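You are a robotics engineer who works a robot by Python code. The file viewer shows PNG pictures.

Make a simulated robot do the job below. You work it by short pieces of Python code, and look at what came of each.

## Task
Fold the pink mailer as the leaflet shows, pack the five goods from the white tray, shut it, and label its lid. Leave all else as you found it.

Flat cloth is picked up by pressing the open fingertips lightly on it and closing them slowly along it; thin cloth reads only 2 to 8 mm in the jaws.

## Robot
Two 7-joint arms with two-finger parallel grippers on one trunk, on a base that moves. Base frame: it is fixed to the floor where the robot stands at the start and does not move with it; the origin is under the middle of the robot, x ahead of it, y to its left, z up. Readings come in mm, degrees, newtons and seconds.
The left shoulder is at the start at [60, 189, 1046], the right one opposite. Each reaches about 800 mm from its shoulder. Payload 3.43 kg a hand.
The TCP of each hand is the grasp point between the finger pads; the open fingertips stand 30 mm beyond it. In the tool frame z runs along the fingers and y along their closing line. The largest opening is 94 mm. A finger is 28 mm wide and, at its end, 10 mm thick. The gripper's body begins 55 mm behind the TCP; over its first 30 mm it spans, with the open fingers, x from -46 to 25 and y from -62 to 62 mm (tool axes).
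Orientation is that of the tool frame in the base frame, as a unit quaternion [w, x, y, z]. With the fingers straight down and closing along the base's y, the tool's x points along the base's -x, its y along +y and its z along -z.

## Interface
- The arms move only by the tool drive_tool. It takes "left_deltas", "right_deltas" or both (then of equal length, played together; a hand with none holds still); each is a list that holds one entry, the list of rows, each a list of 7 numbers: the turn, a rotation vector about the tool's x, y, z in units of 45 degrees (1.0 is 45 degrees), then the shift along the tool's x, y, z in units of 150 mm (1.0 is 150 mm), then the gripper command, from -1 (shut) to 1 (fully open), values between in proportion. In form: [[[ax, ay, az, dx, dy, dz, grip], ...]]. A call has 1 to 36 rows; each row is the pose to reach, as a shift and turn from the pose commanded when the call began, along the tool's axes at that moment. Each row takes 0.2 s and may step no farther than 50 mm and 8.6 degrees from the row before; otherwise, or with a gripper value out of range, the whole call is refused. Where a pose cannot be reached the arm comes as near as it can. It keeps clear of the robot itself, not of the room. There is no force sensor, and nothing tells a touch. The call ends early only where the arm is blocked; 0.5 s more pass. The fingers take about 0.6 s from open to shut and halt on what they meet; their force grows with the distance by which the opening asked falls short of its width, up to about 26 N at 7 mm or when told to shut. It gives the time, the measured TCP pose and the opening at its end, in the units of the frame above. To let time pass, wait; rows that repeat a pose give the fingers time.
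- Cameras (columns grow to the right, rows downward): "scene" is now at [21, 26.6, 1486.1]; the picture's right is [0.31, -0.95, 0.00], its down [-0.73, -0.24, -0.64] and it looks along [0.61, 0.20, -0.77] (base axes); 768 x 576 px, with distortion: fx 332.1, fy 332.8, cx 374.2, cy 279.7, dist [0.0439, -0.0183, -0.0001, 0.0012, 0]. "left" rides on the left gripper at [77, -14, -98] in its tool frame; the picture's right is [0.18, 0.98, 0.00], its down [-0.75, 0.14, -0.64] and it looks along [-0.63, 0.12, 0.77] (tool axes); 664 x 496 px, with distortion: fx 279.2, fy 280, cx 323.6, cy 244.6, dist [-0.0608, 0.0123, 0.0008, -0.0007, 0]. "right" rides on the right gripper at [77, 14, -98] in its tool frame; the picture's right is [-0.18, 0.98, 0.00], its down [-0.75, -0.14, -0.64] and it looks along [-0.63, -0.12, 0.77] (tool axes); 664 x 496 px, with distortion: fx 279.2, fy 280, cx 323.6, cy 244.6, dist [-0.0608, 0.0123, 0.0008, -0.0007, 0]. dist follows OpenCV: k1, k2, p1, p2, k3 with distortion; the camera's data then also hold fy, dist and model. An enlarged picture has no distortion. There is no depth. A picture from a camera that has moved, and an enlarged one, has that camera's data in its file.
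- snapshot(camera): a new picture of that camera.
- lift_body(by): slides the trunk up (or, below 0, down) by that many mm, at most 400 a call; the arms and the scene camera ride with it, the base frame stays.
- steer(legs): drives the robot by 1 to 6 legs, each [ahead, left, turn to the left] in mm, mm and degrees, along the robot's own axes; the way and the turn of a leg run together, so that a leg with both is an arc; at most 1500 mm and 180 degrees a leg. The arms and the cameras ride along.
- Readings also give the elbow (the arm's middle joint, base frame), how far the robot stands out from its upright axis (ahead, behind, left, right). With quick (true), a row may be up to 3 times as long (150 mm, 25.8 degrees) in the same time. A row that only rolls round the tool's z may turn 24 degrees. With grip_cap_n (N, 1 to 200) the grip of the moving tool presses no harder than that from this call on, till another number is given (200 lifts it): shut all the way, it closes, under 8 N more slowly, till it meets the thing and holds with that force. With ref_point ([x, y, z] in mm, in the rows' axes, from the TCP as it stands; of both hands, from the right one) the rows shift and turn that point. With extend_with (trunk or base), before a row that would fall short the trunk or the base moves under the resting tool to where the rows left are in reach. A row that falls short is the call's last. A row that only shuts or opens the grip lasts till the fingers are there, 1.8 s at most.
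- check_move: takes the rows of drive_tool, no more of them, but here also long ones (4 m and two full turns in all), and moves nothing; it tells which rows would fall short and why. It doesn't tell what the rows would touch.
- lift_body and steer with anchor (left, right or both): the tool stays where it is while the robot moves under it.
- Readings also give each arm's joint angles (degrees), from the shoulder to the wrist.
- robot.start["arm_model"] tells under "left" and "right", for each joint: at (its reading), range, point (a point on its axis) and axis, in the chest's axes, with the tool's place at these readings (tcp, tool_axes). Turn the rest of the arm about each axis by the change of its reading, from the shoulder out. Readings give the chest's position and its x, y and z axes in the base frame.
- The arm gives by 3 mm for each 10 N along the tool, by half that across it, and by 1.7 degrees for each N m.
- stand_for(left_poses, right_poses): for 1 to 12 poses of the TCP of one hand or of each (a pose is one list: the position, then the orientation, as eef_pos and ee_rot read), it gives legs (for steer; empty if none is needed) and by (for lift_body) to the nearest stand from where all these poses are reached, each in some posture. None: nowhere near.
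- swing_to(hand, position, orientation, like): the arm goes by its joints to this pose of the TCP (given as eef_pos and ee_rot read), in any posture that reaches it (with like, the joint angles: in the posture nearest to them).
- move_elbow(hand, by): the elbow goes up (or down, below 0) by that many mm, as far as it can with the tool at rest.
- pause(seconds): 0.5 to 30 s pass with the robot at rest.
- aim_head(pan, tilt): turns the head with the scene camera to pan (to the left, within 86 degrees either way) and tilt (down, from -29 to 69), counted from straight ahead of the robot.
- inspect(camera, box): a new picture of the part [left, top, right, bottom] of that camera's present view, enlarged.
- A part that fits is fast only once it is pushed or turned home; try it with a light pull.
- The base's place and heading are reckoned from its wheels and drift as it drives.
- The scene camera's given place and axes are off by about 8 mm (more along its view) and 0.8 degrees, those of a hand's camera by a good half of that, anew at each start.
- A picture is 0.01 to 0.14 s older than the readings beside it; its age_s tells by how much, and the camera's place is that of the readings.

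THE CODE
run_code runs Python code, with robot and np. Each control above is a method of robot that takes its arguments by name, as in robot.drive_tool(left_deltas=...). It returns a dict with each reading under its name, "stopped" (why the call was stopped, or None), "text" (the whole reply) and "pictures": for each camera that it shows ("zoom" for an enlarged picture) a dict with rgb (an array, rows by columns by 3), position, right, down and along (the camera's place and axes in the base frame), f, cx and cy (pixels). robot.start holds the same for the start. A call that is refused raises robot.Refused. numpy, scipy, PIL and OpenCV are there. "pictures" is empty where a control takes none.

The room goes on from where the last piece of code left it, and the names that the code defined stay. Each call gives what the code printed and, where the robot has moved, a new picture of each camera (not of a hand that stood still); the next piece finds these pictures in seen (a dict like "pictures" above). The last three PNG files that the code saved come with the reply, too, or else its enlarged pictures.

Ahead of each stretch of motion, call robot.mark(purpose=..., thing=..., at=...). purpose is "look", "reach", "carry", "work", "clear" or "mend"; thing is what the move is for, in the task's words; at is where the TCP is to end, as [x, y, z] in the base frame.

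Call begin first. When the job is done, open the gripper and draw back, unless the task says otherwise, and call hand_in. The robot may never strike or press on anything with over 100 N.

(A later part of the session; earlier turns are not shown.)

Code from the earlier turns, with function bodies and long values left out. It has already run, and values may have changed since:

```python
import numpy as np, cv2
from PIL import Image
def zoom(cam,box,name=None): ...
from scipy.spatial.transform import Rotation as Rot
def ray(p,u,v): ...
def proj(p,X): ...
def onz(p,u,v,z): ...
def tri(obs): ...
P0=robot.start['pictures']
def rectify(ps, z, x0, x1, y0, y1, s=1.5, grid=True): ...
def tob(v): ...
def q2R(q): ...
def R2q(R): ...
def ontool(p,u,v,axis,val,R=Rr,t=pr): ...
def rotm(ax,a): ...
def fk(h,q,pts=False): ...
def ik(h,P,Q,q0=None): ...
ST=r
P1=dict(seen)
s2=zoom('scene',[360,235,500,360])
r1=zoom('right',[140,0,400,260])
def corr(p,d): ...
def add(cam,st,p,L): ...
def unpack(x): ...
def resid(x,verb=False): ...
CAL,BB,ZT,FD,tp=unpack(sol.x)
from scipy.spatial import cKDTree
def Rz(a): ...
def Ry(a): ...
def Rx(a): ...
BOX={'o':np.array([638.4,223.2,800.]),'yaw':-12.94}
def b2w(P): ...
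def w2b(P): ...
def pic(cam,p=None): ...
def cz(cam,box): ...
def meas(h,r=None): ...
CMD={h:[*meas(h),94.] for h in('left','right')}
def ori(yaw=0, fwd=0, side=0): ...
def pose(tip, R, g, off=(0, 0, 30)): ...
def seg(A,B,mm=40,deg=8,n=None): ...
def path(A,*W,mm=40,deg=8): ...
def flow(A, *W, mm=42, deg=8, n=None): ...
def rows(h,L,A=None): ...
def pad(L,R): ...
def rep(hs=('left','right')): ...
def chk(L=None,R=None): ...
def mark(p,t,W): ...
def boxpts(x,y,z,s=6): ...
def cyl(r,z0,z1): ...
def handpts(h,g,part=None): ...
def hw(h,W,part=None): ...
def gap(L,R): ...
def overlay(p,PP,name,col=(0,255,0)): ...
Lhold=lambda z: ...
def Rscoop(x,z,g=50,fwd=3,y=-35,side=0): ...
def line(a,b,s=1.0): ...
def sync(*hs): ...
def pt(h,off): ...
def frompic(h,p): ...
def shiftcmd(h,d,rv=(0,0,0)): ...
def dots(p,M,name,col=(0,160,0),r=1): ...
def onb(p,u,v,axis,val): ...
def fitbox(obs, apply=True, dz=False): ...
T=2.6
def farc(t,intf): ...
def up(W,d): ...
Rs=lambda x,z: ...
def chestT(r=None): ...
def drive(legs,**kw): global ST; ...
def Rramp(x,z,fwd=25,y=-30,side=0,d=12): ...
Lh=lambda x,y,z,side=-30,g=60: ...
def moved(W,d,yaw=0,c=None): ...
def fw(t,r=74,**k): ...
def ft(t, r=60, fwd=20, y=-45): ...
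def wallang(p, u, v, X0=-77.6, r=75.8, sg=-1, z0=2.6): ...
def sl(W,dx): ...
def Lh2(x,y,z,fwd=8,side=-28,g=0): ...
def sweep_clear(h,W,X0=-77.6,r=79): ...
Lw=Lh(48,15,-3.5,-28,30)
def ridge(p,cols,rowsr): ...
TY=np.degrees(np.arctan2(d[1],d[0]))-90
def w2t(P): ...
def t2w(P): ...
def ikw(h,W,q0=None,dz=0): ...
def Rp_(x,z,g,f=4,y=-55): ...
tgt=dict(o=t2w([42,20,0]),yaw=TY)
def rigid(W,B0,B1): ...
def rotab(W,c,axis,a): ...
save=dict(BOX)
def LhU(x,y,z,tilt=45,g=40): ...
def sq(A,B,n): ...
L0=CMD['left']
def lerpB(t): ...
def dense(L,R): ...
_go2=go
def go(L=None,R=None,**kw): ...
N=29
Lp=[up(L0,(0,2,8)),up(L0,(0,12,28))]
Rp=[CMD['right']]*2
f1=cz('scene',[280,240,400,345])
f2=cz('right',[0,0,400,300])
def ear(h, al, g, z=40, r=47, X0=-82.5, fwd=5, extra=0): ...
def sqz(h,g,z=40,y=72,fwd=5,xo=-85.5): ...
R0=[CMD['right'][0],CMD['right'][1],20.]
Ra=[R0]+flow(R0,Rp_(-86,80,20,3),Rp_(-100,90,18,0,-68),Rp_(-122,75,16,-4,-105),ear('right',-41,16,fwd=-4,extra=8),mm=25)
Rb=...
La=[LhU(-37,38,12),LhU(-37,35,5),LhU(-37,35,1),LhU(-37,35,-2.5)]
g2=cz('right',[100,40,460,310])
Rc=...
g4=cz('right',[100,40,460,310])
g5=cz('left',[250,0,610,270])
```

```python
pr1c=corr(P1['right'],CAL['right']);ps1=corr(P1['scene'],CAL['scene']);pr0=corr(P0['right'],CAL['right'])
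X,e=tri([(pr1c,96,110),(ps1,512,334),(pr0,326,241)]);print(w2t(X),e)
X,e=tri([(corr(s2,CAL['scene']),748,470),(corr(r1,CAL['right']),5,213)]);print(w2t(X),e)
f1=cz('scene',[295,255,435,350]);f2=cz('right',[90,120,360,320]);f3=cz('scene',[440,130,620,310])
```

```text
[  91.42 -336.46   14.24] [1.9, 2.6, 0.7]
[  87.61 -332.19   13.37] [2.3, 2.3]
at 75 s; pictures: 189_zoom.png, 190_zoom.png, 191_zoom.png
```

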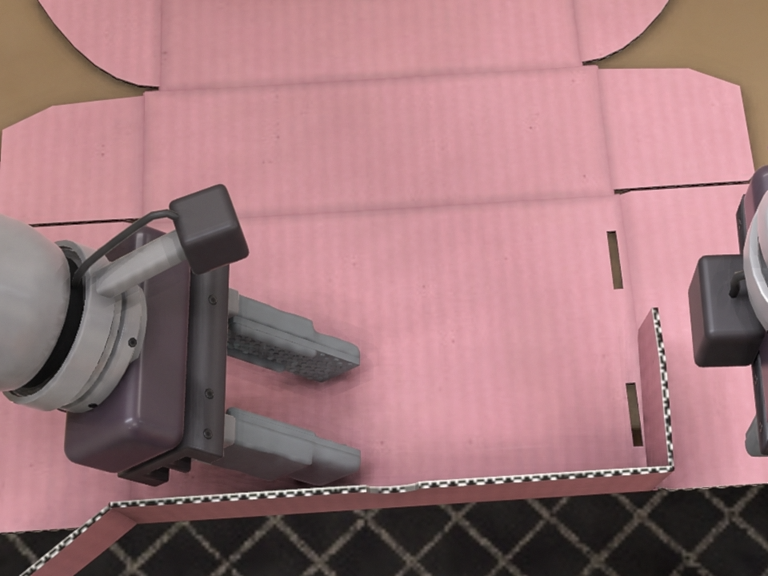

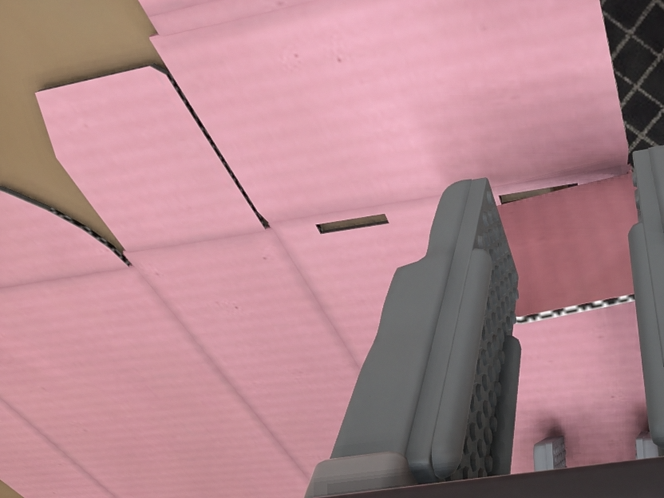

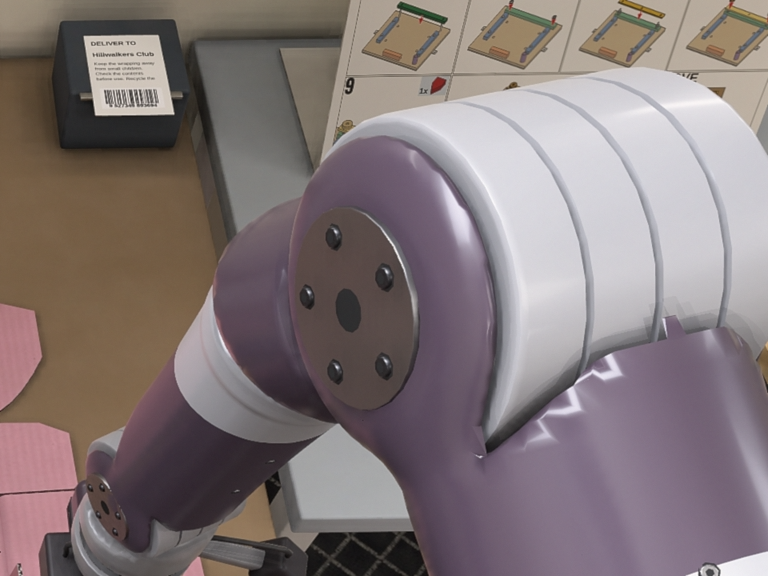

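```python
fitbox([(f1,611.5,231,(56.15,-114.4,T)),(f1,618.5,289,(24.9,-114.4,T)),(f1,630.5,383,(-24.9,-114.4,T)),(f1,637.5,446,(-56.15,-114.4,T)),(f1,143,92,(153.2,117.8,T)),(f1,598,66,(153.2,-117.8,T)),(f1,741,86,(135.9,-190,T)),(f1,2,130,(135.9,190,T)),
(f2,318.5,229,(56.15,-114.4,T)),(f2,386.5,218,(24.9,-114.4,T)),(f2,36,92,(135.9,-190,T)),(f2,150,37,(77.7,-198.6,T))])
print(w2t(BOX['o']),BOX['yaw']-TY,'edge in box',w2b(t2w([0,0,0])),w2b(t2w([0,60,0])));rep()
print('ear',onb(f1,655,309,2,64),onb(f1,672,469,2,78),onb(f1,113,505,2,78))
def fkw(h,q,g=0):
    P,Q=fk(h,q);C=Rz(ST['robot x, y, heading'][2]);return [np.array(ST['chest position'])+C@P,C@Q,g]
def jpath(h,qs,A,B,n):
    # joint-space path through qs, with the ends matched to poses A and B
    qs=np.array(qs,float);t=np.r_[0,np.cumsum(np.abs(np.diff(qs,axis=0)).max(1))];t/=t[-1]
    from scipy.interpolate import PchipInterpolator as PC
    f=PC(t,qs);a=fkw(h,qs[0]);b=fkw(h,qs[-1]);out=[]
    ra=Rot.from_matrix(A[1]@a[1].T).as_rotvec();rb=Rot.from_matrix(B[1]@b[1].T).as_rotvec()
    for s in np.arange(1,n+1)/n:
        w=fkw(h,f(s));out.append([w[0]+(1-s)*(A[0]-a[0])+s*(B[0]-b[0]),Rot.from_rotvec((1-s)*ra+s*rb).as_matrix()@w[1],A[2]+(B[2]-A[2])*min(1,2*s)])
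    return out
def Rs_(x,y,z,b=15,g=0): return pose([x,y,z],ori(-90,0,90-b),g)
Wp=Rs_(128,-212,60,18)
qT,e=ikw('right',Wp,[10,65,50,25,-116,-74,-141]);print(qT.round(0),e)
q0=np.array(ST['right_joint angles'])
for mid in([-10,15,55,85,-40,-15,-80],[-8,20,55,80,-60,-25,-90]):
    Ra=jpath('right',[q0,mid,qT],CMD['right'],Wp,24)
    print([w2b(w[0]+w[1]@[0,0,30]).round(0).tolist() for w in Ra[::2]]);print('lowest',min(w2b(hw('right',w))[:,2].min() for w in Ra));chk(None,Ra)
```

```text
shift(box frame) [-0.47  3.09  0.  ] dyaw [2.19] res [0.6 0.6 0.6 0.9 0.9 0.1 0.1 0.6 1.2 1.4 0.9 0.9]
[40.09 24.39  0.  ] 2.959783659507881 edge in box [-41.3  -22.29   0.  ] [-38.2   37.63   0.  ]
left tip [-35.4  22.6  13.2] err [ 0.2 -0.5  5.5] rot err [-0.9 -0.2 -0. ] w 39.9 q [  6.  50.  39. 102.  95.  46. -15.]
right tip [ -73.4 -159.    97.8] err [-0.7  0.7 -0.4] rot err [-0.1 -0.4 -0. ] w 29.6 q [-14.  -6.  64. 110. -12.   7. -65.]
ear [ -15.1  -120.76   64.  ] [ -95.01 -116.67   78.  ] [-95.25 116.27  78.  ]
[  25.   84.   32.   19. -122.  -96. -140.] 0.003763905824504651
[[-29.0, -151.0, 101.0], [55.0, -133.0, 113.0], [128.0, -114.0, 128.0], [186.0, -96.0, 143.0], [231.0, -81.0, 156.0], [262.0, -72.0, 165.0], [279.0, -71.0, 168.0], [281.0, -79.0, 162.0], [270.0, -96.0, 148.0], [245.0, -121.0, 127.0], [207.0, -154.0, 101.0], [157.0, -192.0, 73.0]]
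lowest 42.51782536257542
24 rows: every row is in reach
[[-44.0, -154.0, 99.0], [13.0, -139.0, 104.0], [68.0, -120.0, 111.0], [117.0, -100.0, 120.0], [159.0, -80.0, 130.0], [192.0, -62.0, 137.0], [215.0, -54.0, 141.0], [228.0, -58.0, 139.0], [230.0, -75.0, 131.0], [218.0, -104.0, 116.0], [193.0, -143.0, 96.0], [153.0, -188.0, 72.0]]
lowest 42.51782536257508
24 rows: every row is in reach
at 75 s; pictures: scene
```

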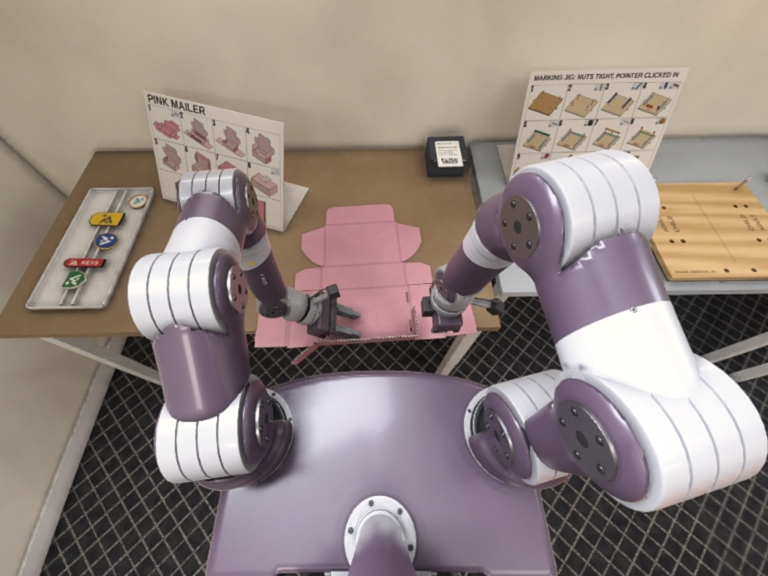

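```python
from matplotlib.path import Path as MP
def poly(P,s=4):
    P=np.array(P,float);lo,hi=P.min(0),P.max(0)
    G=np.stack(np.meshgrid(np.arange(lo[0],hi[0],s),np.arange(lo[1],hi[1],s)),-1).reshape(-1,2);G=G[MP(P).contains_points(G)]
    E=np.vstack([line(a,b,2.) for a,b in zip(P,np.roll(P,-1,0))])
    return np.c_[np.vstack([G,E]),np.full(len(G)+len(E),1.3)],np.c_[E,np.full(len(E),1.3)]
def rect(x0,x1,y0,y1):return [(x0,y0),(x1,y0),(x1,y1),(x0,y1)]
PAN={'base':(None,None,None,rect(-77.6,77.6,-119,119)),
'front':('base',(-77.6,0),(0,1,0),rect(-153.4,-77.6,-118.2,118.2)),'back':('base',(77.6,0),(0,-1,0),rect(77.6,153.4,-118,118)),
'lid':('back',(153.6,0),(0,-1,0),rect(153.6,302,-111,111)),'tuck':('lid',(302,0),(0,-1,0),[(302,-105),(355,-105),(367,-100),(372,-88),(372,88),(367,100),(355,105),(302,105)])}
for s,n in((1,'L'),(-1,'R')):
    m=lambda P,sx=1:[(sx*x,s*y) for x,y in P]
    ep=[(79.5,118),(152,118),(148.2,165.2),(135.9,190),(84,190),(79.5,185)]
    PAN['ef'+n]=('front',(0,s*118),(s,0,0),m(ep,-1));PAN['eb'+n]=('back',(0,s*118),(s,0,0),m(ep))
    PAN['flap'+n]=('lid',(0,s*111),(s,0,0),m([(155,111),(156.5,124),(163,139),(176,154),(195,167),(217,178),(271.5,177.5),(298,111)]))
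    PAN['out'+n]=('base',(0,s*120),(s,0,0),m(rect(-77.7,77.7,120,198.6)))
    PAN['str'+n]=('out'+n,(0,s*198.6),(s,0,0),m(rect(-73,73,198.6,206)))
    PAN['in'+n]=('str'+n,(0,s*206),(s,0,0),m([(-73,206),(73,206),(70.7,279.8),(55,279.8),(54,283),(27,283),(26,279.8),(-26,279.8),(-27,283),(-54,283),(-55,279.8),(-70.7,279.8)]))
PP={k:poly(v[3]) for k,v in PAN.items()}
ANG=dict.fromkeys(PAN,0.);ANG.update(front=80,efR=87,efL=-41)
def xf(k,A):
    par,c,ax,_=PAN[k]
    if par is None:return np.eye(3),np.zeros(3)
    R0,t0=xf(par,A);R=rotm(ax,A[k]);c=np.array([*c,1.3]);return R0@R,R0@(c-R@c)+t0
def model(A=None,edge=False,keys=None,**kw):
    A=dict(A or ANG,**kw);out={}
    for k in keys or PAN:
        R,t=xf(k,A);out[k]=PP[k][1 if edge else 0]@R.T+t
    return out
def clear(h,W,Md,part=None,lim=12):
    t=cKDTree(w2b(hw(h,W,part)));d={k:round(float(t.query(v,distance_upper_bound=60)[0].min()),0) for k,v in Md.items()}
    return {k:v for k,v in d.items() if v<lim}
def show(p,name,**kw): dots(p,np.vstack(list(model(edge=True,**kw).values()))[::2],name)
show(cz('scene',[240,190,490,378]),'o1.png')
def bw(t,b,y,r=62):
    a=np.radians(t);n=np.array([np.sin(a),-np.cos(a)]);c=np.array([77.6+r*np.cos(a),1.3+r*np.sin(a)])+1.3*n
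    bb=np.radians(b);k=np.clip((t-80)/22,0,1)
    up_=14/np.cos(bb)+(118-y)*np.tan(bb);dn=14*np.cos(bb)
    return Rs_(c[0]+9,-y,c[1]-up_*(1-k)+dn*k,b)
SW=[(47,15,111),(56,15,110),(66,14,108),(76,12,105),(86,10,103),(96,10,101),(106,12,100),(115,15,98)]
SW2=[(123,18,97),(130,20,96),(137,22,95),(143,24,95)]
Lw=LhU(-35.5,33,3)
for t,b,y in SW+SW2:
    W=bw(t,b,y);print(t,w2b(W[0]+W[1]@[0,0,30]).round(0),'body',clear('right',W,model(back=t),'b'),'L',clear('left',Lw,model(back=t,keys=['lid','tuck','flapL','ebL','back'])),gap([Lw],[W]))
```

```text
Traceback (most recent call last):
  File "code68", line 2, in <module>
    from matplotlib.path import Path as MP
ModuleNotFoundError: No module named 'matplotlib'
at 75 s; pictures: none, as the robot has not moved
```

```python
def poly(P,s=4):
    P=np.array(P,float);lo,hi=P.min(0),P.max(0)
    G=np.stack(np.meshgrid(np.arange(lo[0],hi[0],s),np.arange(lo[1],hi[1],s)),-1).reshape(-1,2);G=G[[cv2.pointPolygonTest(P.astype(np.float32),(float(x),float(y)),False)>=0 for x,y in G]]
    E=np.vstack([line(a,b,2.) for a,b in zip(P,np.roll(P,-1,0))])
    return np.c_[np.vstack([G,E]),np.full(len(G)+len(E),1.3)],np.c_[E,np.full(len(E),1.3)]
def rect(x0,x1,y0,y1):return [(x0,y0),(x1,y0),(x1,y1),(x0,y1)]
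PAN={'base':(None,None,None,rect(-77.6,77.6,-119,119)),
'front':('base',(-77.6,0),(0,1,0),rect(-153.4,-77.6,-118.2,118.2)),'back':('base',(77.6,0),(0,-1,0),rect(77.6,153.4,-118,118)),
'lid':('back',(153.6,0),(0,-1,0),rect(153.6,302,-111,111)),'tuck':('lid',(302,0),(0,-1,0),[(302,-105),(355,-105),(367,-100),(372,-88),(372,88),(367,100),(355,105),(302,105)])}
for s,n in((1,'L'),(-1,'R')):
    m=lambda P,sx=1:[(sx*x,s*y) for x,y in P]
    ep=[(79.5,118),(152,118),(148.2,165.2),(135.9,190),(84,190),(79.5,185)]
    PAN['ef'+n]=('front',(0,s*118),(s,0,0),m(ep,-1));PAN['eb'+n]=('back',(0,s*118),(s,0,0),m(ep))
    PAN['flap'+n]=('lid',(0,s*111),(s,0,0),m([(155,111),(156.5,124),(163,139),(176,154),(195,167),(217,178),(271.5,177.5),(298,111)]))
    PAN['out'+n]=('base',(0,s*120),(s,0,0),m(rect(-77.7,77.7,120,198.6)))
    PAN['str'+n]=('out'+n,(0,s*198.6),(s,0,0),m(rect(-73,73,198.6,206)))
    PAN['in'+n]=('str'+n,(0,s*206),(s,0,0),m([(-73,206),(73,206),(70.7,279.8),(55,279.8),(54,283),(27,283),(26,279.8),(-26,279.8),(-27,283),(-54,283),(-55,279.8),(-70.7,279.8)]))
PP={k:poly(v[3]) for k,v in PAN.items()}
ANG=dict.fromkeys(PAN,0.);ANG.update(front=80,efR=87,efL=-41)
def xf(k,A):
    par,c,ax,_=PAN[k]
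    if par is None:return np.eye(3),np.zeros(3)
    R0,t0=xf(par,A);R=rotm(ax,A[k]);c=np.array([*c,1.3]);return R0@R,R0@(c-R@c)+t0
def model(A=None,edge=False,keys=None,**kw):
    A=dict(A or ANG,**kw);out={}
    for k in keys or PAN:
        R,t=xf(k,A);out[k]=PP[k][1 if edge else 0]@R.T+t
    return out
def clear(h,W,Md,part=None,lim=12):
    t=cKDTree(w2b(hw(h,W,part)));d={k:min(99,round(float(min(99,t.query(v,distance_upper_bound=60)[0].min())))) for k,v in Md.items()}
    return {k:v for k,v in d.items() if v<lim}
def show(p,name,**kw): dots(p,np.vstack(list(model(edge=True,**kw).values()))[::2],name)
show(cz('scene',[240,190,490,378]),'o1.png')
def bw(t,b,y,r=62):
    a=np.radians(t);n=np.array([np.sin(a),-np.cos(a)]);c=np.array([77.6+r*np.cos(a),1.3+r*np.sin(a)])+1.3*n
    bb=np.radians(b);k=np.clip((t-80)/22,0,1)
    up_=14/np.cos(bb)+(118-y)*np.tan(bb);dn=14*np.cos(bb)
    return Rs_(c[0]+9,-y,c[1]-up_*(1-k)+dn*k,b)
SW=[(47,15,111),(56,15,110),(66,14,108),(76,12,105),(86,10,103),(96,10,101),(106,12,100),(115,15,98)]
SW2=[(123,18,97),(130,20,96),(137,22,95),(143,24,95)]
Lw=LhU(-35.5,33,3)
for t,b,y in SW+SW2:
    W=bw(t,b,y);print(t,w2b(W[0]+W[1]@[0,0,30]).round(0),'body',clear('right',W,model(back=t),'b'),'L',clear('left',Lw,model(back=t,keys=['lid','tuck','flapL','ebL','back'])),gap([Lw],[W]))
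```

```text
47 [ 130. -111.   29.] body {'ebR': 5, 'outR': 9, 'strR': 9, 'inR': 9} L {} [175.]
56 [ 122. -110.   35.] body {'ebR': 5} L {} [170.]
66 [ 113. -108.   40.] body {'ebR': 3} L {} [163.]
76 [ 103. -105.   44.] body {'ebR': 2} L {} [155.]
86 [  92. -103.   55.] body {'ebR': 2} L {} [149.]
96 [  81. -101.   68.] body {'ebR': 1} L {} [143.]
106 [  71. -100.   75.] body {'ebR': 2, 'flapR': 8} L {} [139.]
115 [ 62. -98.  72.] body {'ebR': 1, 'flapR': 1} L {'lid': 2, 'tuck': 9, 'flapL': 1} [133.]
123 [ 54. -97.  67.] body {'ebR': 2, 'flapR': 1} L {'lid': 0, 'tuck': 3, 'flapL': 1, 'back': 10} [128.]
130 [ 48. -96.  63.] body {'ebR': 3, 'flapR': 2} L {'lid': 1, 'flapL': 1, 'back': 3} [124.]
137 [ 42. -95.  58.] body {'ebR': 6, 'flapR': 1} L {'lid': 1, 'flapL': 1, 'ebL': 9, 'back': 6} [119.]
143 [ 38. -95.  52.] body {'ebR': 9, 'flapR': 4} L {'lid': 0, 'flapL': 1, 'ebL': 4, 'back': 3} [116.]
at 75 s; pictures: o1.png
```

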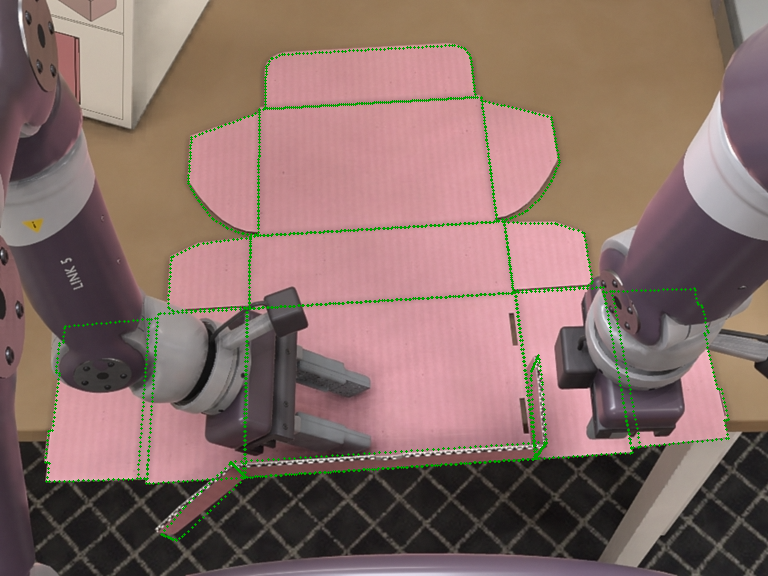

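```python
EA=np.array([np.sin(np.radians(3)),np.cos(np.radians(3)),0]);EC=(-38.3,35,0)
Lflat=CMD['left']
Ra=jpath('right',[q0,[-8,20,55,80,-60,-25,-90],qT],CMD['right'],Rs_(128,-208,52,18),22)
Lp=[Lflat]*17+[rotab(Lflat,EC,EA,-a) for a in(1.5,4.5,8.5,12.5,16,18.5,20)]
chk(Lp,Ra)
mark('reach','back wall of the pink mailer',Ra[-1]);go(Lp,Ra);rep()
f1=cz('scene',[290,190,500,350]);f2=cz('right',[150,0,510,270])
```

```text
24 rows: every row is in reach
left tip [-43.3  23.1  11.3] err [-4.9 -0.1  2.9] rot err [-0.8  0.1  0. ] w 39.9 q [  8.  44.  56. 100. 116.  56. -50.]
right tip [ 127.7 -208.1   55.1] err [-0.3 -0.1  3. ] rot err [ 0.1 -0.3  0.1] w 0.0 q [  24.   85.   24.   29. -122.  -94. -144.]
at 83 s; pictures: scene, right, left, 198_zoom.png, 199_zoom.png
```

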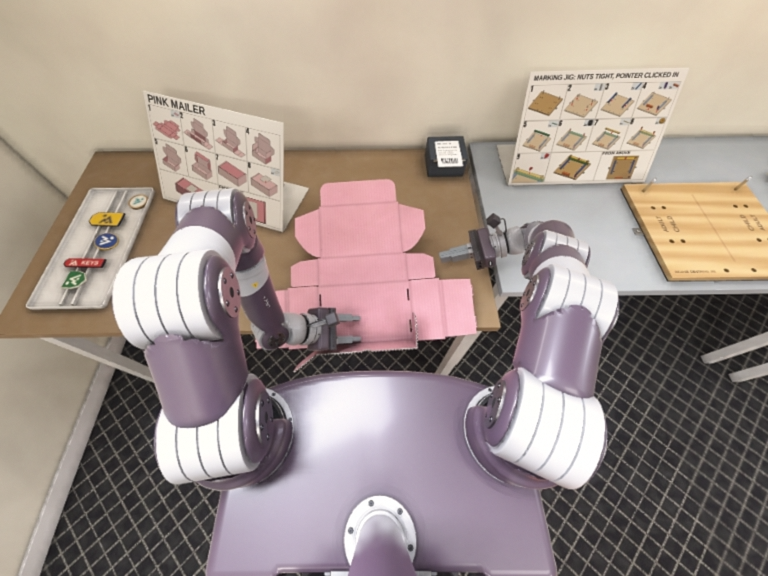

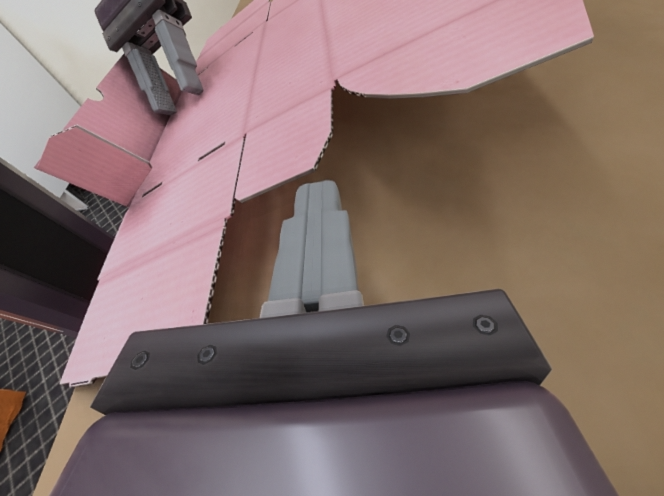

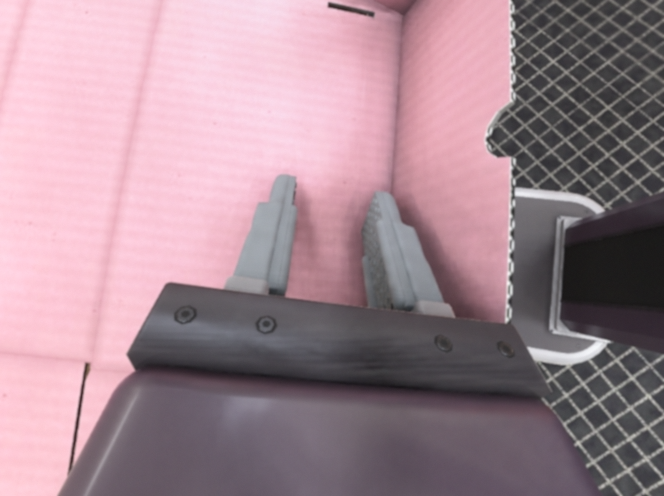

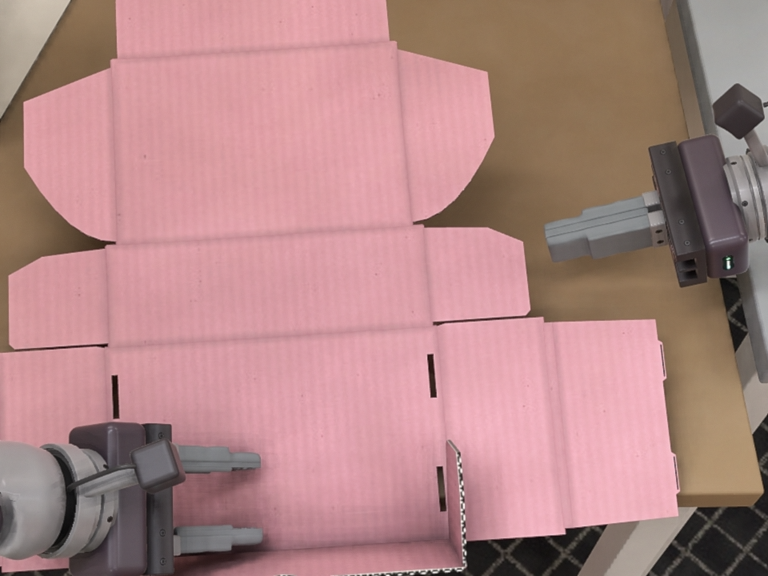

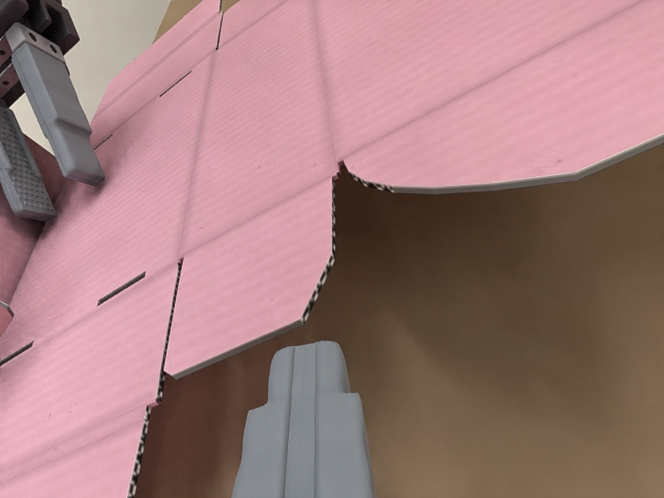

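```python
def tb(*obs):
    X,e=tri(list(obs));return w2b(X).round(1),e
print('ear far',tb((f1,522,241),(f2,302,320)));print('wall top',tb((f1,423,225),(f2,334,176)));print('base',tb((f1,432,324),(f2,181,259)));print('ear near',tb((f1,529,310),(f2,173,374)));print('side',tb((f1,543,318),(f2,160,403)));print('flap',tb((f1,494,137),(f2,578,174)))
print('tip',tb((f1,548,250),(f2,306,345)),pt('right',(14,0,30)))
```

```text
ear far (array([ 127.2, -188.1,   61.6]), [1.0, 1.0])
wall top (array([ 143.6, -116.4,   65.4]), [0.7, 0.7])
base (array([  72.1, -116.3,   43.1]), [1.1, 1.1])
ear near (array([  77.3, -187.4,   46.3]), [1.4, 1.4])
side (array([  71.9, -197.1,   43. ]), [1.7, 1.7])
flap (array([ 207.7, -176.1,   84.5]), [1.4, 1.4])
tip (array([ 123.8, -203.8,   61.5]), [6.6, 6.6]) [ 127.64 -203.82   68.42]
at 83 s; pictures: none, as the robot has not moved
```

```python
shiftcmd('right',(0,0,1.5))
Ra=flow(CMD['right'],Rs_(129,-203,36,17),Rs_(130,-180,31,15),Rs_(130,-109.5,29,15),mm=20)
Ldeep=up(Lflat,(0,0,-3.5))
Lp=[CMD['left']]*len(Ra)+[rotab(up(Lflat,(0,0,-3.5*(1-a/20))),EC,EA,-a) for a in(18,14.5,10.5,6.5,3,0.8,0)]
chk(Lp,Ra)
mark('work','back wall of the pink mailer',Ra[-1]);go(Lp,Ra);rep()
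f1=cz('scene',[290,190,500,350]);f2=cz('right',[150,0,510,270])
```

```text
13 rows: every row is in reach
left tip [-36.8  23.   15.5] err [-1.8  0.2 11. ] rot err [-1.7 -2.1 -0.4] w 39.0 q [  7.  49.  41. 101.  96.  47. -18.]
right tip [ 129.8 -111.1   24.9] err [-0.1 -1.6 -3.8] rot err [-0.6 -0.6  0.2] w 0.0 q [  14.   85.   30.   32. -112.  -86. -148.]
at 86 s; pictures: scene, right, left, 203_zoom.png, 204_zoom.png
```

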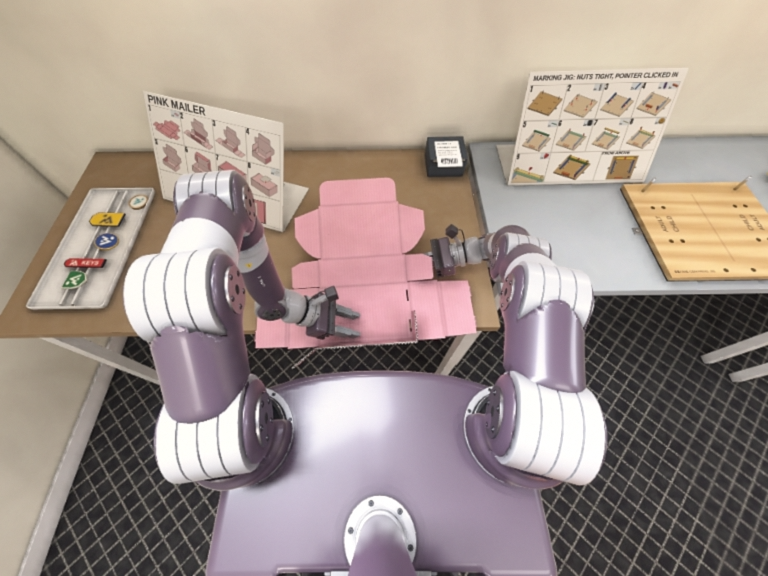

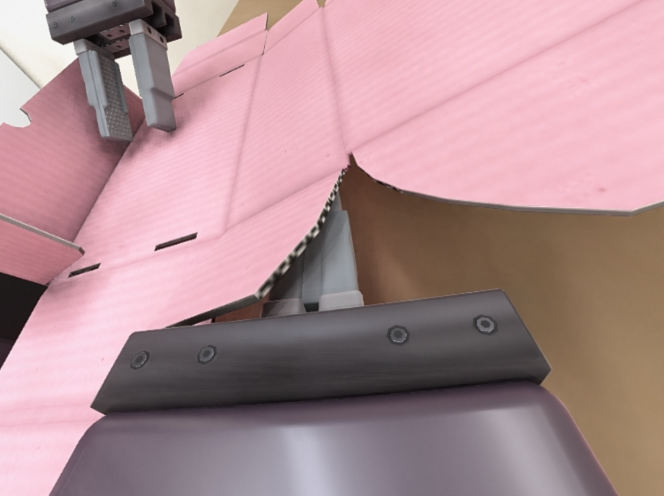

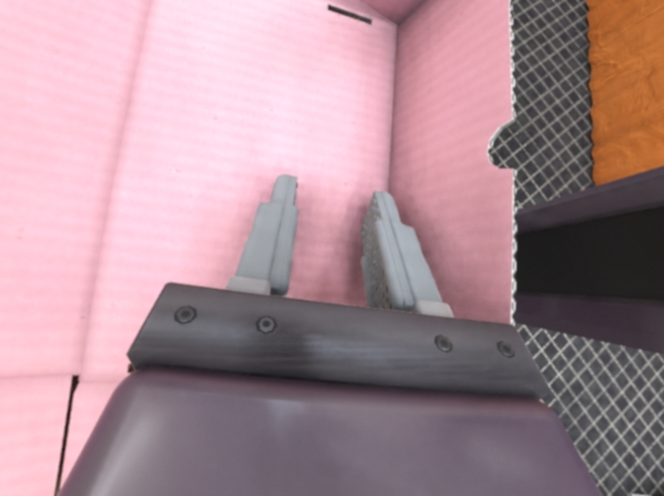

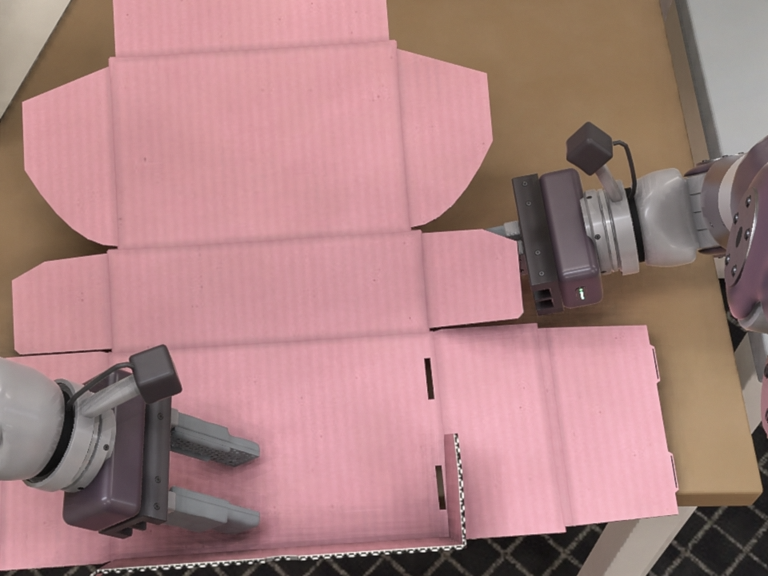

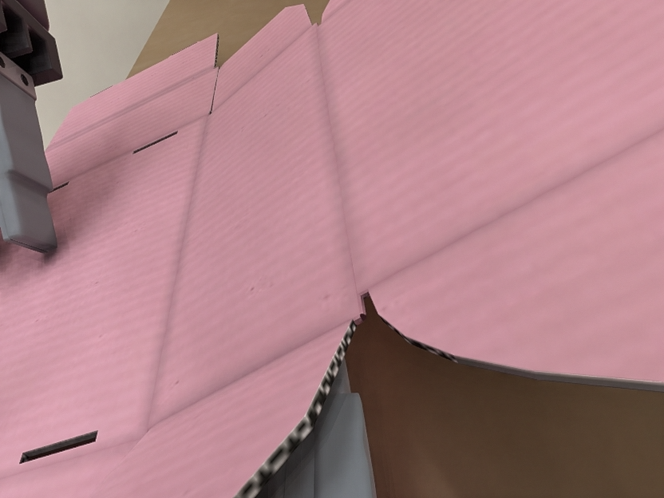

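```python
print('wall top',tb((f1,421,230),(f2,360,318)));print('slot B far',tb((f1,427.5,359),(f2,97,435)));print('slot B near',tb((f1,430.5,399),(f2,22,458)))
print('left wall top',tb((f1,107,251),(f2,309,24)),'left base',tb((f1,111,350),(f2,210,113)),'left ear',tb((f1,13,282),(f2,304,5)))
f3=cz('left',[200,100,480,310]);f4=cz('right',[20,20,240,185]);f5=cz('right',[170,150,400,322])
for h in('left','right'):
    P,R=frompic(h,seen[h]);print(h,w2b(P)-w2b(CMD[h][0]),np.degrees(Rz(BOX['yaw']).T@Rot.from_matrix(R@CMD[h][1].T).as_rotvec()))
```

```text
wall top (array([ 146.3, -116.8,   53.4]), [0.0, 0.0])
slot B far (array([  54.9, -113.3,   19.8]), [0.9, 0.9])
slot B near (array([  24.3, -113.1,   14.4]), [0.2, 0.2])
left wall top (array([143.7, 118.8,  53.6]), [0.0, 0.0]) left base (array([ 77.2, 119.7,  23.4]), [1.2, 1.2]) left ear (array([136.7, 192.4,  41.4]), [6.6, 6.6])
left [-2.11 -0.58 10.33] [-1.83 -2.12 -0.4 ]
right [ 0.31 -3.54 -0.43] [-0.51 -0.5   0.01]
at 86 s; pictures: 206_zoom.png, 207_zoom.png, 208_zoom.png
```

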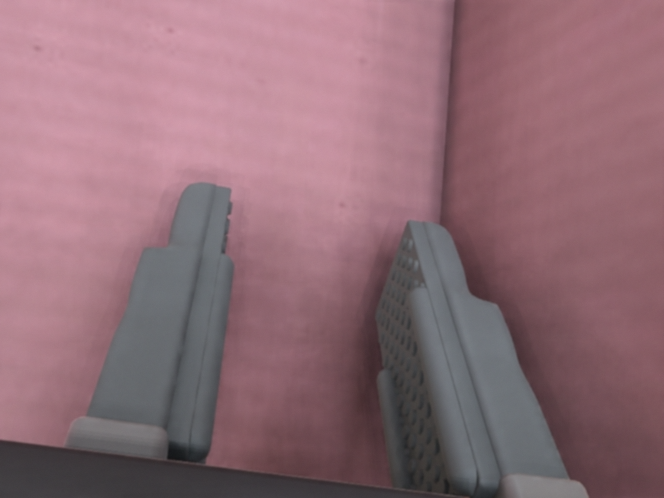

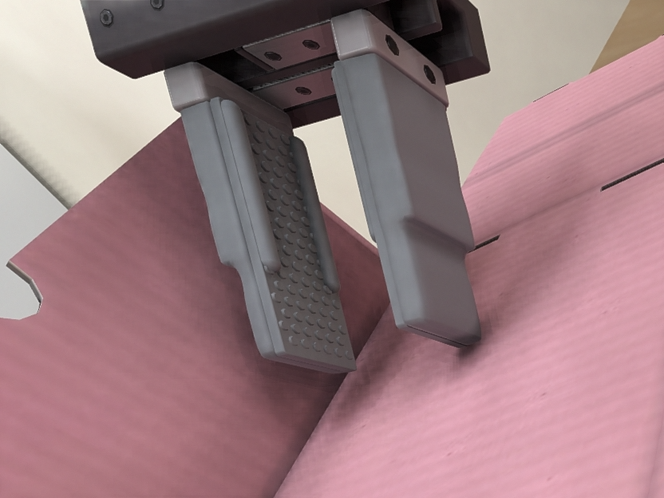

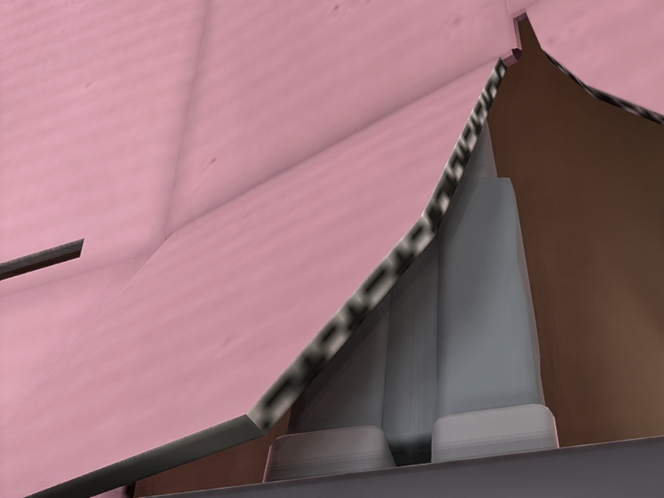

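```python
shiftcmd('right',(0,-1,-1))
sw=[bw(t,b,y,r=66) for t,b,y in[(48,15,109),(56,15,108),(65,14,107),(75,12,105),(85,10,103),(95,10,102),(104,11,101)]]
mark('work','back wall of the pink mailer',sw[-1]);go(None,sw);rep()
f1=cz('scene',[290,200,500,358]);f2=cz('right',[100,40,460,310])
```

```text
left tip [-34.5  23.7  13.6] err [0.7 0.7 9.3] rot err [-1.1 -1.3  0.1] w 40.0 q [  7.  49.  40. 101.  96.  46. -16.]
right tip [ 73.2 -99.1  79.7] err [1.1 1.9 0.5] rot err [-0.3 -0.4 -0.2] w 0.0 q [  15.   63.   47.   49. -111.  -86. -160.]
at 88 s; pictures: scene, right, left, 210_zoom.png, 211_zoom.png
```

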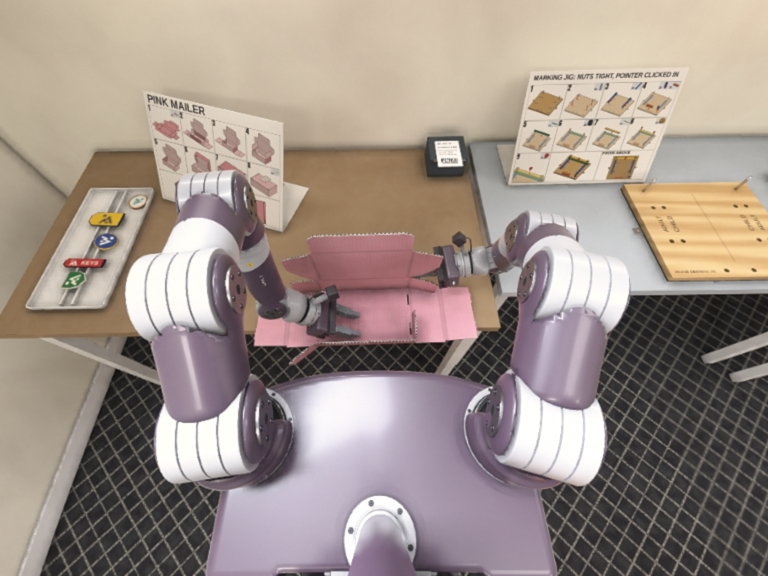

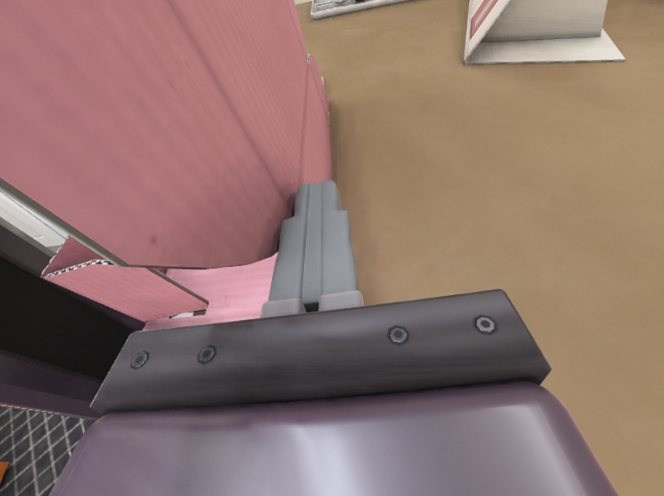

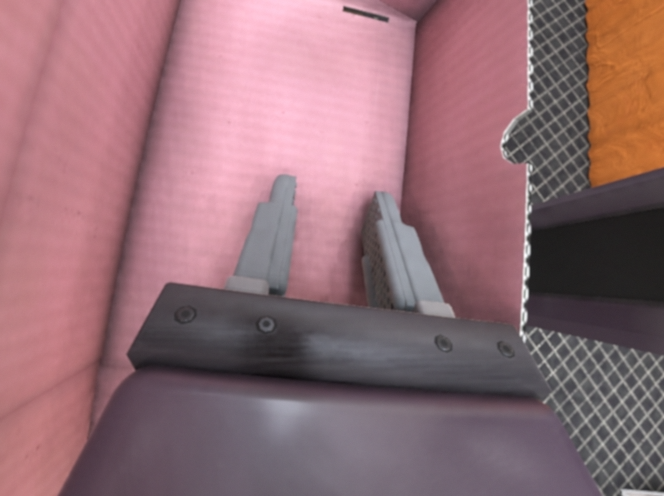

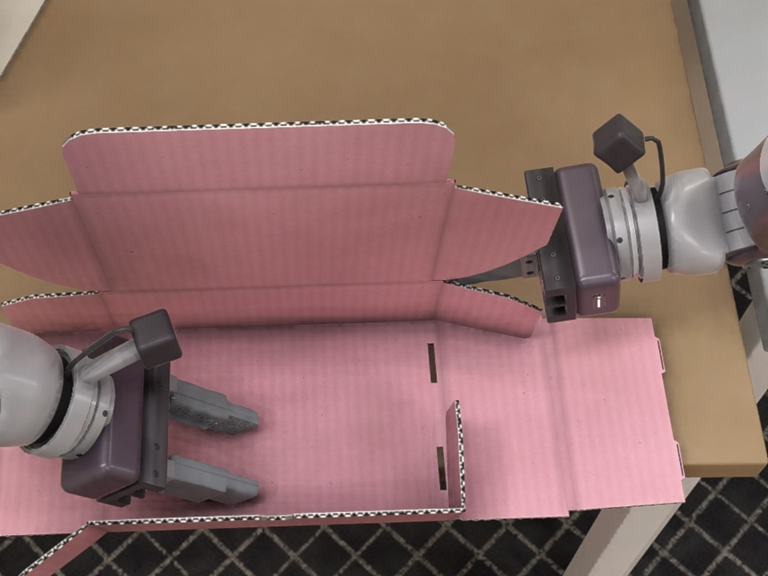

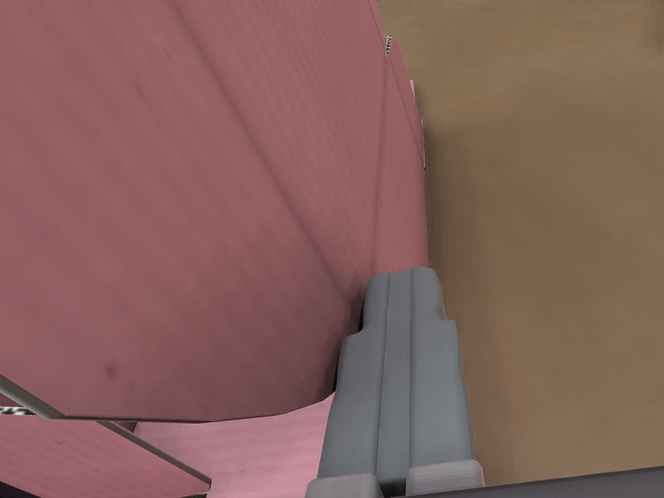

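```python
fitbox([(f1,431,343.5,(56.15,-114.4,T)),(f1,434,382,(24.9,-114.4,T)),(f1,440.5,447,(-24.9,-114.4,T)),(f1,444,489.5,(-56.15,-114.4,T)),(f1,654,318,(70.7,-279.8,T)),(f1,684,501,(-70.7,-279.8,T)),(f1,570,515,(-77.7,-198.6,T))])
print(w2t(BOX['o']),BOX['yaw']-TY);rep()
print('wall',wallang(f1,443,282,77.6,76,1,1.3),wallang(f1,100,292,77.6,76,1,1.3))
print('lid end',wallang(f1,452,180,77.6,224.4,1,1.3),wallang(f1,72,194,77.6,224.4,1,1.3))
show(f1,'o1.png',back=101,front=79,ebR=20)
```

```text
shift(box frame) [-2.33 -0.81  0.  ] dyaw [-1.99] res [0.4 0.6 0.5 0.9 2.4 1.2 0.5]
[37.81 23.46  0.  ] 0.9732686670167485
left tip [-33.   23.4  13.6] err [0.7 0.7 9.3] rot err [-1.1 -1.3  0.1] w 40.0 q [  7.  49.  40. 101.  96.  46. -16.]
right tip [ 78.9 -95.6  79.7] err [1.1 2.  0.5] rot err [-0.2 -0.4 -0.2] w 0.0 q [  15.   63.   47.   49. -111.  -86. -160.]
wall [(98.5, array([  66.3, -117.4,   76.5])), (-39.0, array([ 136.7, -133.9,  -46.5]))] [(98.5, array([ 66.4, 119.2,  76.5])), (-39.0, array([136.7, 142.6, -46.5]))]
lid end [(97.1, array([  49.7, -108.3,  224. ])), (-28.1, array([ 275.6, -158.7, -104.2]))] [(97.7, array([ 47.7, 111.1, 223.7])), (-28.9, array([ 274.1,  185.1, -107. ]))]
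at 88 s; pictures: o1.png
```

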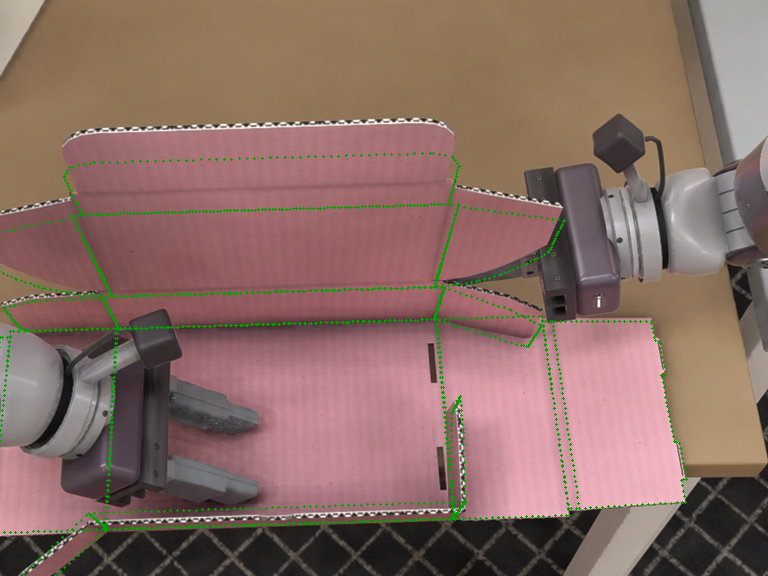

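```python
def Lf(x,y,z,f=40,g=90,yaw=0):
    R=Rz(yaw)@ori(0,f,0);return pose([x,y,z],R,g,(14,0,30))
for f,x,y,yaw in((40,-22,-25,0),(35,-22,-25,0),(40,-22,0,-15),(40,-22,0,-25)):
  for dx in(0,25,50):
    W=Lf(x+dx,y,0,f,yaw=yaw);Lp=flow(CMD['left'],up(CMD['left'],(-5,0,40)),Lf(x+dx,y+30,70,15,40),Lf(x+dx,y,30,f,yaw=yaw),W)
    print(f,x,y,yaw,dx,end=' ');chk(Lp)
```

```text
40 -22 -25 0 0 18 rows: every row is in reach
40 -22 -25 0 25 18 rows: every row is in reach
40 -22 -25 0 50 18 rows: every row is in reach
35 -22 -25 0 0 18 rows: every row is in reach
35 -22 -25 0 25 18 rows: every row is in reach
35 -22 -25 0 50 18 rows: every row is in reach
40 -22 0 -15 0 19 rows: every row is in reach
40 -22 0 -15 25 19 rows: every row is in reach
40 -22 0 -15 50 19 rows: every row is in reach
40 -22 0 -25 0 20 rows: every row is in reach
40 -22 0 -25 25 20 rows: every row is in reach
40 -22 0 -25 50 20 rows: every row is in reach
at 88 s; pictures: scene
```

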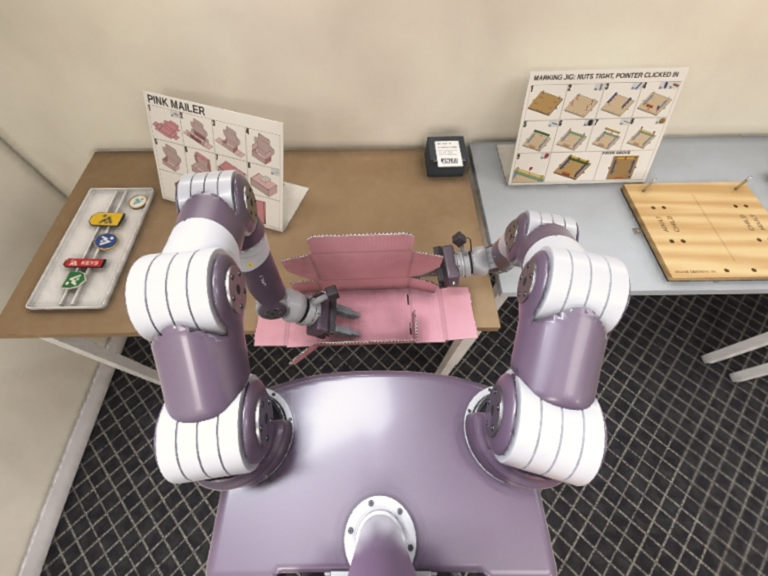

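```python
ANG.update(back=47,front=84,ebR=10)
L0=CMD['left']
Lw=Lf(-21,-22,2.6)
La=flow(L0,up(L0,(6,0,16)),pose([-5,25,45],ori(80,0,-38),40),pose([5,15,50],ori(45,5,-20),50),pose([0,-10,45],ori(12,22,-6),75),Lf(-19,-22,16),Lf(-21,-22,7))
for w in La: print(w2b(w[0]+w[1]@[0,0,30]).round(0),clear('left',w,model(),lim=8))
def lidangle(t):
    tr=cKDTree(w2b(hw('left',Lw)))
    for a in np.arange(-80,1,2.):
        Md=model(back=t,lid=a,keys=['lid','flapL','flapR','tuck'])
        if min(tr.query(v,distance_upper_bound=10)[0].min() for v in Md.values())<4:return a-2
    return 0
SW=[(50,15,109),(62,14,107),(75,12,105),(88,10,103),(100,10,102),(111,12,101),(121,17,100),(130,24,97),(138,31,92),(144,37,86),(150,43,80),(155,47,76),(160,50,73)]
for t,b,y in SW:
    W=bw(t,b,y,64);a=lidangle(t);print(t,a,w2b(W[0]+W[1]@[0,0,30]).round(0),clear('right',W,model(back=t,lid=a),'b',8),gap([Lw],[W]))
chk(La+[Lw],[bw(47,15,109)]*(len(La)+1)+[bw(t,b,y,64) for t,b,y in SW])
```

```text
[-18.  24.  33.] {}
[-5. 25. 45.] {}
[-3. 23. 47.] {}
[-1. 22. 49.] {}
[ 1. 20. 50.] {}
[ 3. 18. 50.] {}
[ 5. 16. 50.] {}
[ 6. 12. 50.] {}
[ 6.  8. 49.] {}
[ 5.  3. 48.] {}
[ 3. -2. 47.] {}
[ 1. -7. 46.] {}
[ -0. -11.  45.] {}
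[ -2. -16.  41.] {}
[ -5. -20.  34.] {}
[-10. -22.  16.] {'base': 6, 'front': 0}
50 0 [ 129. -109.   33.] {'ebR': 3} [123.]
62 0 [ 118. -107.   40.] {'ebR': 2} [113.]
75 0 [ 104. -105.   46.] {'ebR': 2} [100.]
88 0 [  90. -103.   59.] {'ebR': 2} [88.]
100 0 [  77. -102.   76.] {'ebR': 3} [83.]
111 0 [  65. -101.   75.] {'ebR': 4} [73.]
121 0 [  55. -100.   70.] {'flapR': 2} [63.]
130 0 [ 46. -97.  64.] {'flapR': 1} [54.]
138 -8.0 [ 40. -92.  57.] {'flapR': 2} [44.]
144 -20.0 [ 36. -86.  51.] {'flapR': 1} [36.]
150 -32.0 [ 32. -80.  45.] {'flapR': 1} [28.]
155 -40.0 [ 29. -76.  39.] {'flapR': 1} [23.]
160 -50.0 [ 27. -73.  33.] {'lid': 2, 'flapR': 0} [18.]
30 rows: every row is in reach
at 88 s; pictures: scene
```

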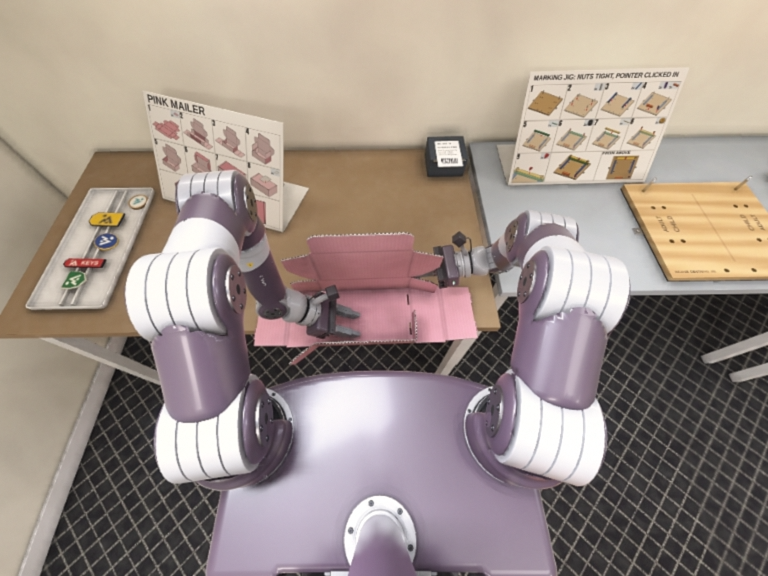

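```python
CORN=np.array([(a,b,29.5) for a in(-13.5,13.5) for b in(-8.5,8.5)])
def bw2(t,b,y,f,r=64):
    a=np.radians(t);n=np.array([np.sin(a),0,-np.cos(a)]);c=np.array([77.6+r*np.cos(a),-y,1.3+r*np.sin(a)])+1.3*n
    R=ori(-90,f,90-b);off=CORN[np.argmin(CORN@R.T@n)]
    return pose(c,R,0,off)
SW2=[(112,13,103,-5),(122,18,102,-11),(131,25,100,-15),(139,32,97,-17),(145,38,92,-17),(150,43,88,-16),(155,47,85,-14),(160,50,83,-12)]
for t,b,y,f in SW2:
    W=bw2(t,b,y,f);a=lidangle(t);print(t,a,w2b(W[0]+W[1]@[0,0,30]).round(0),clear('right',W,model(back=t,lid=a),'b',8),gap([Lw],[W]))
Rb=[bw(t,b,y,65) for t,b,y in((92,10,101),(79,12,103),(66,14,106),(54,15,108),(44,15,109))]
La2=La+[Lf(-21,-22,2),Lf(-21,-22,-3),Lf(-21,-22,-7)]
chk([L0]*5+La2,Rb+[Rb[-1]]*len(La2)+[bw(t,b,y,64) for t,b,y in SW[:5]]+[bw2(*s) for s in SW2])
mark('clear','back wall of the pink mailer',Rb[-1]);go(None,Rb)
mark('reach','base of the pink mailer',La2[-1]);go(La[:6],None)
f0=cz('scene',[290,230,460,358])
go(La2[6:],None);rep()
f1=cz('scene',[290,200,500,358]);f2=cz('right',[100,40,460,310])
```

```text
112 0 [ 63. -99.  74.] {'ebR': 5, 'flapR': 7} [71.]
122 0 [ 53. -96.  68.] {'flapR': 5} [61.]
131 0 [ 45. -92.  62.] {} [51.]
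139 -10.0 [ 38. -87.  54.] {} [42.]
145 -22.0 [ 34. -81.  48.] {} [34.]
150 -32.0 [ 31. -77.  42.] {} [27.]
155 -40.0 [ 28. -73.  37.] {} [22.]
160 -50.0 [ 26. -71.  31.] {'flapR': 2} [17.]
37 rows: every row is in reach
left tip [-10.5 -24.7  11.3] err [-0.8 -2.8  8.8] rot err [ 0.  -1.4  0.2] w 89.4 q [-54.  15.  91.  71.  58. -40.  -4.]
right tip [ 134.5 -108.3   28.7] err [0.4 0.7 0.1] rot err [-0.  -0.4  0.3] w 0.0 q [  14.   83.   32.   32. -111.  -86. -149.]
at 94 s; pictures: scene, right, left, 231_zoom.png, 233_zoom.png, 234_zoom.png
```

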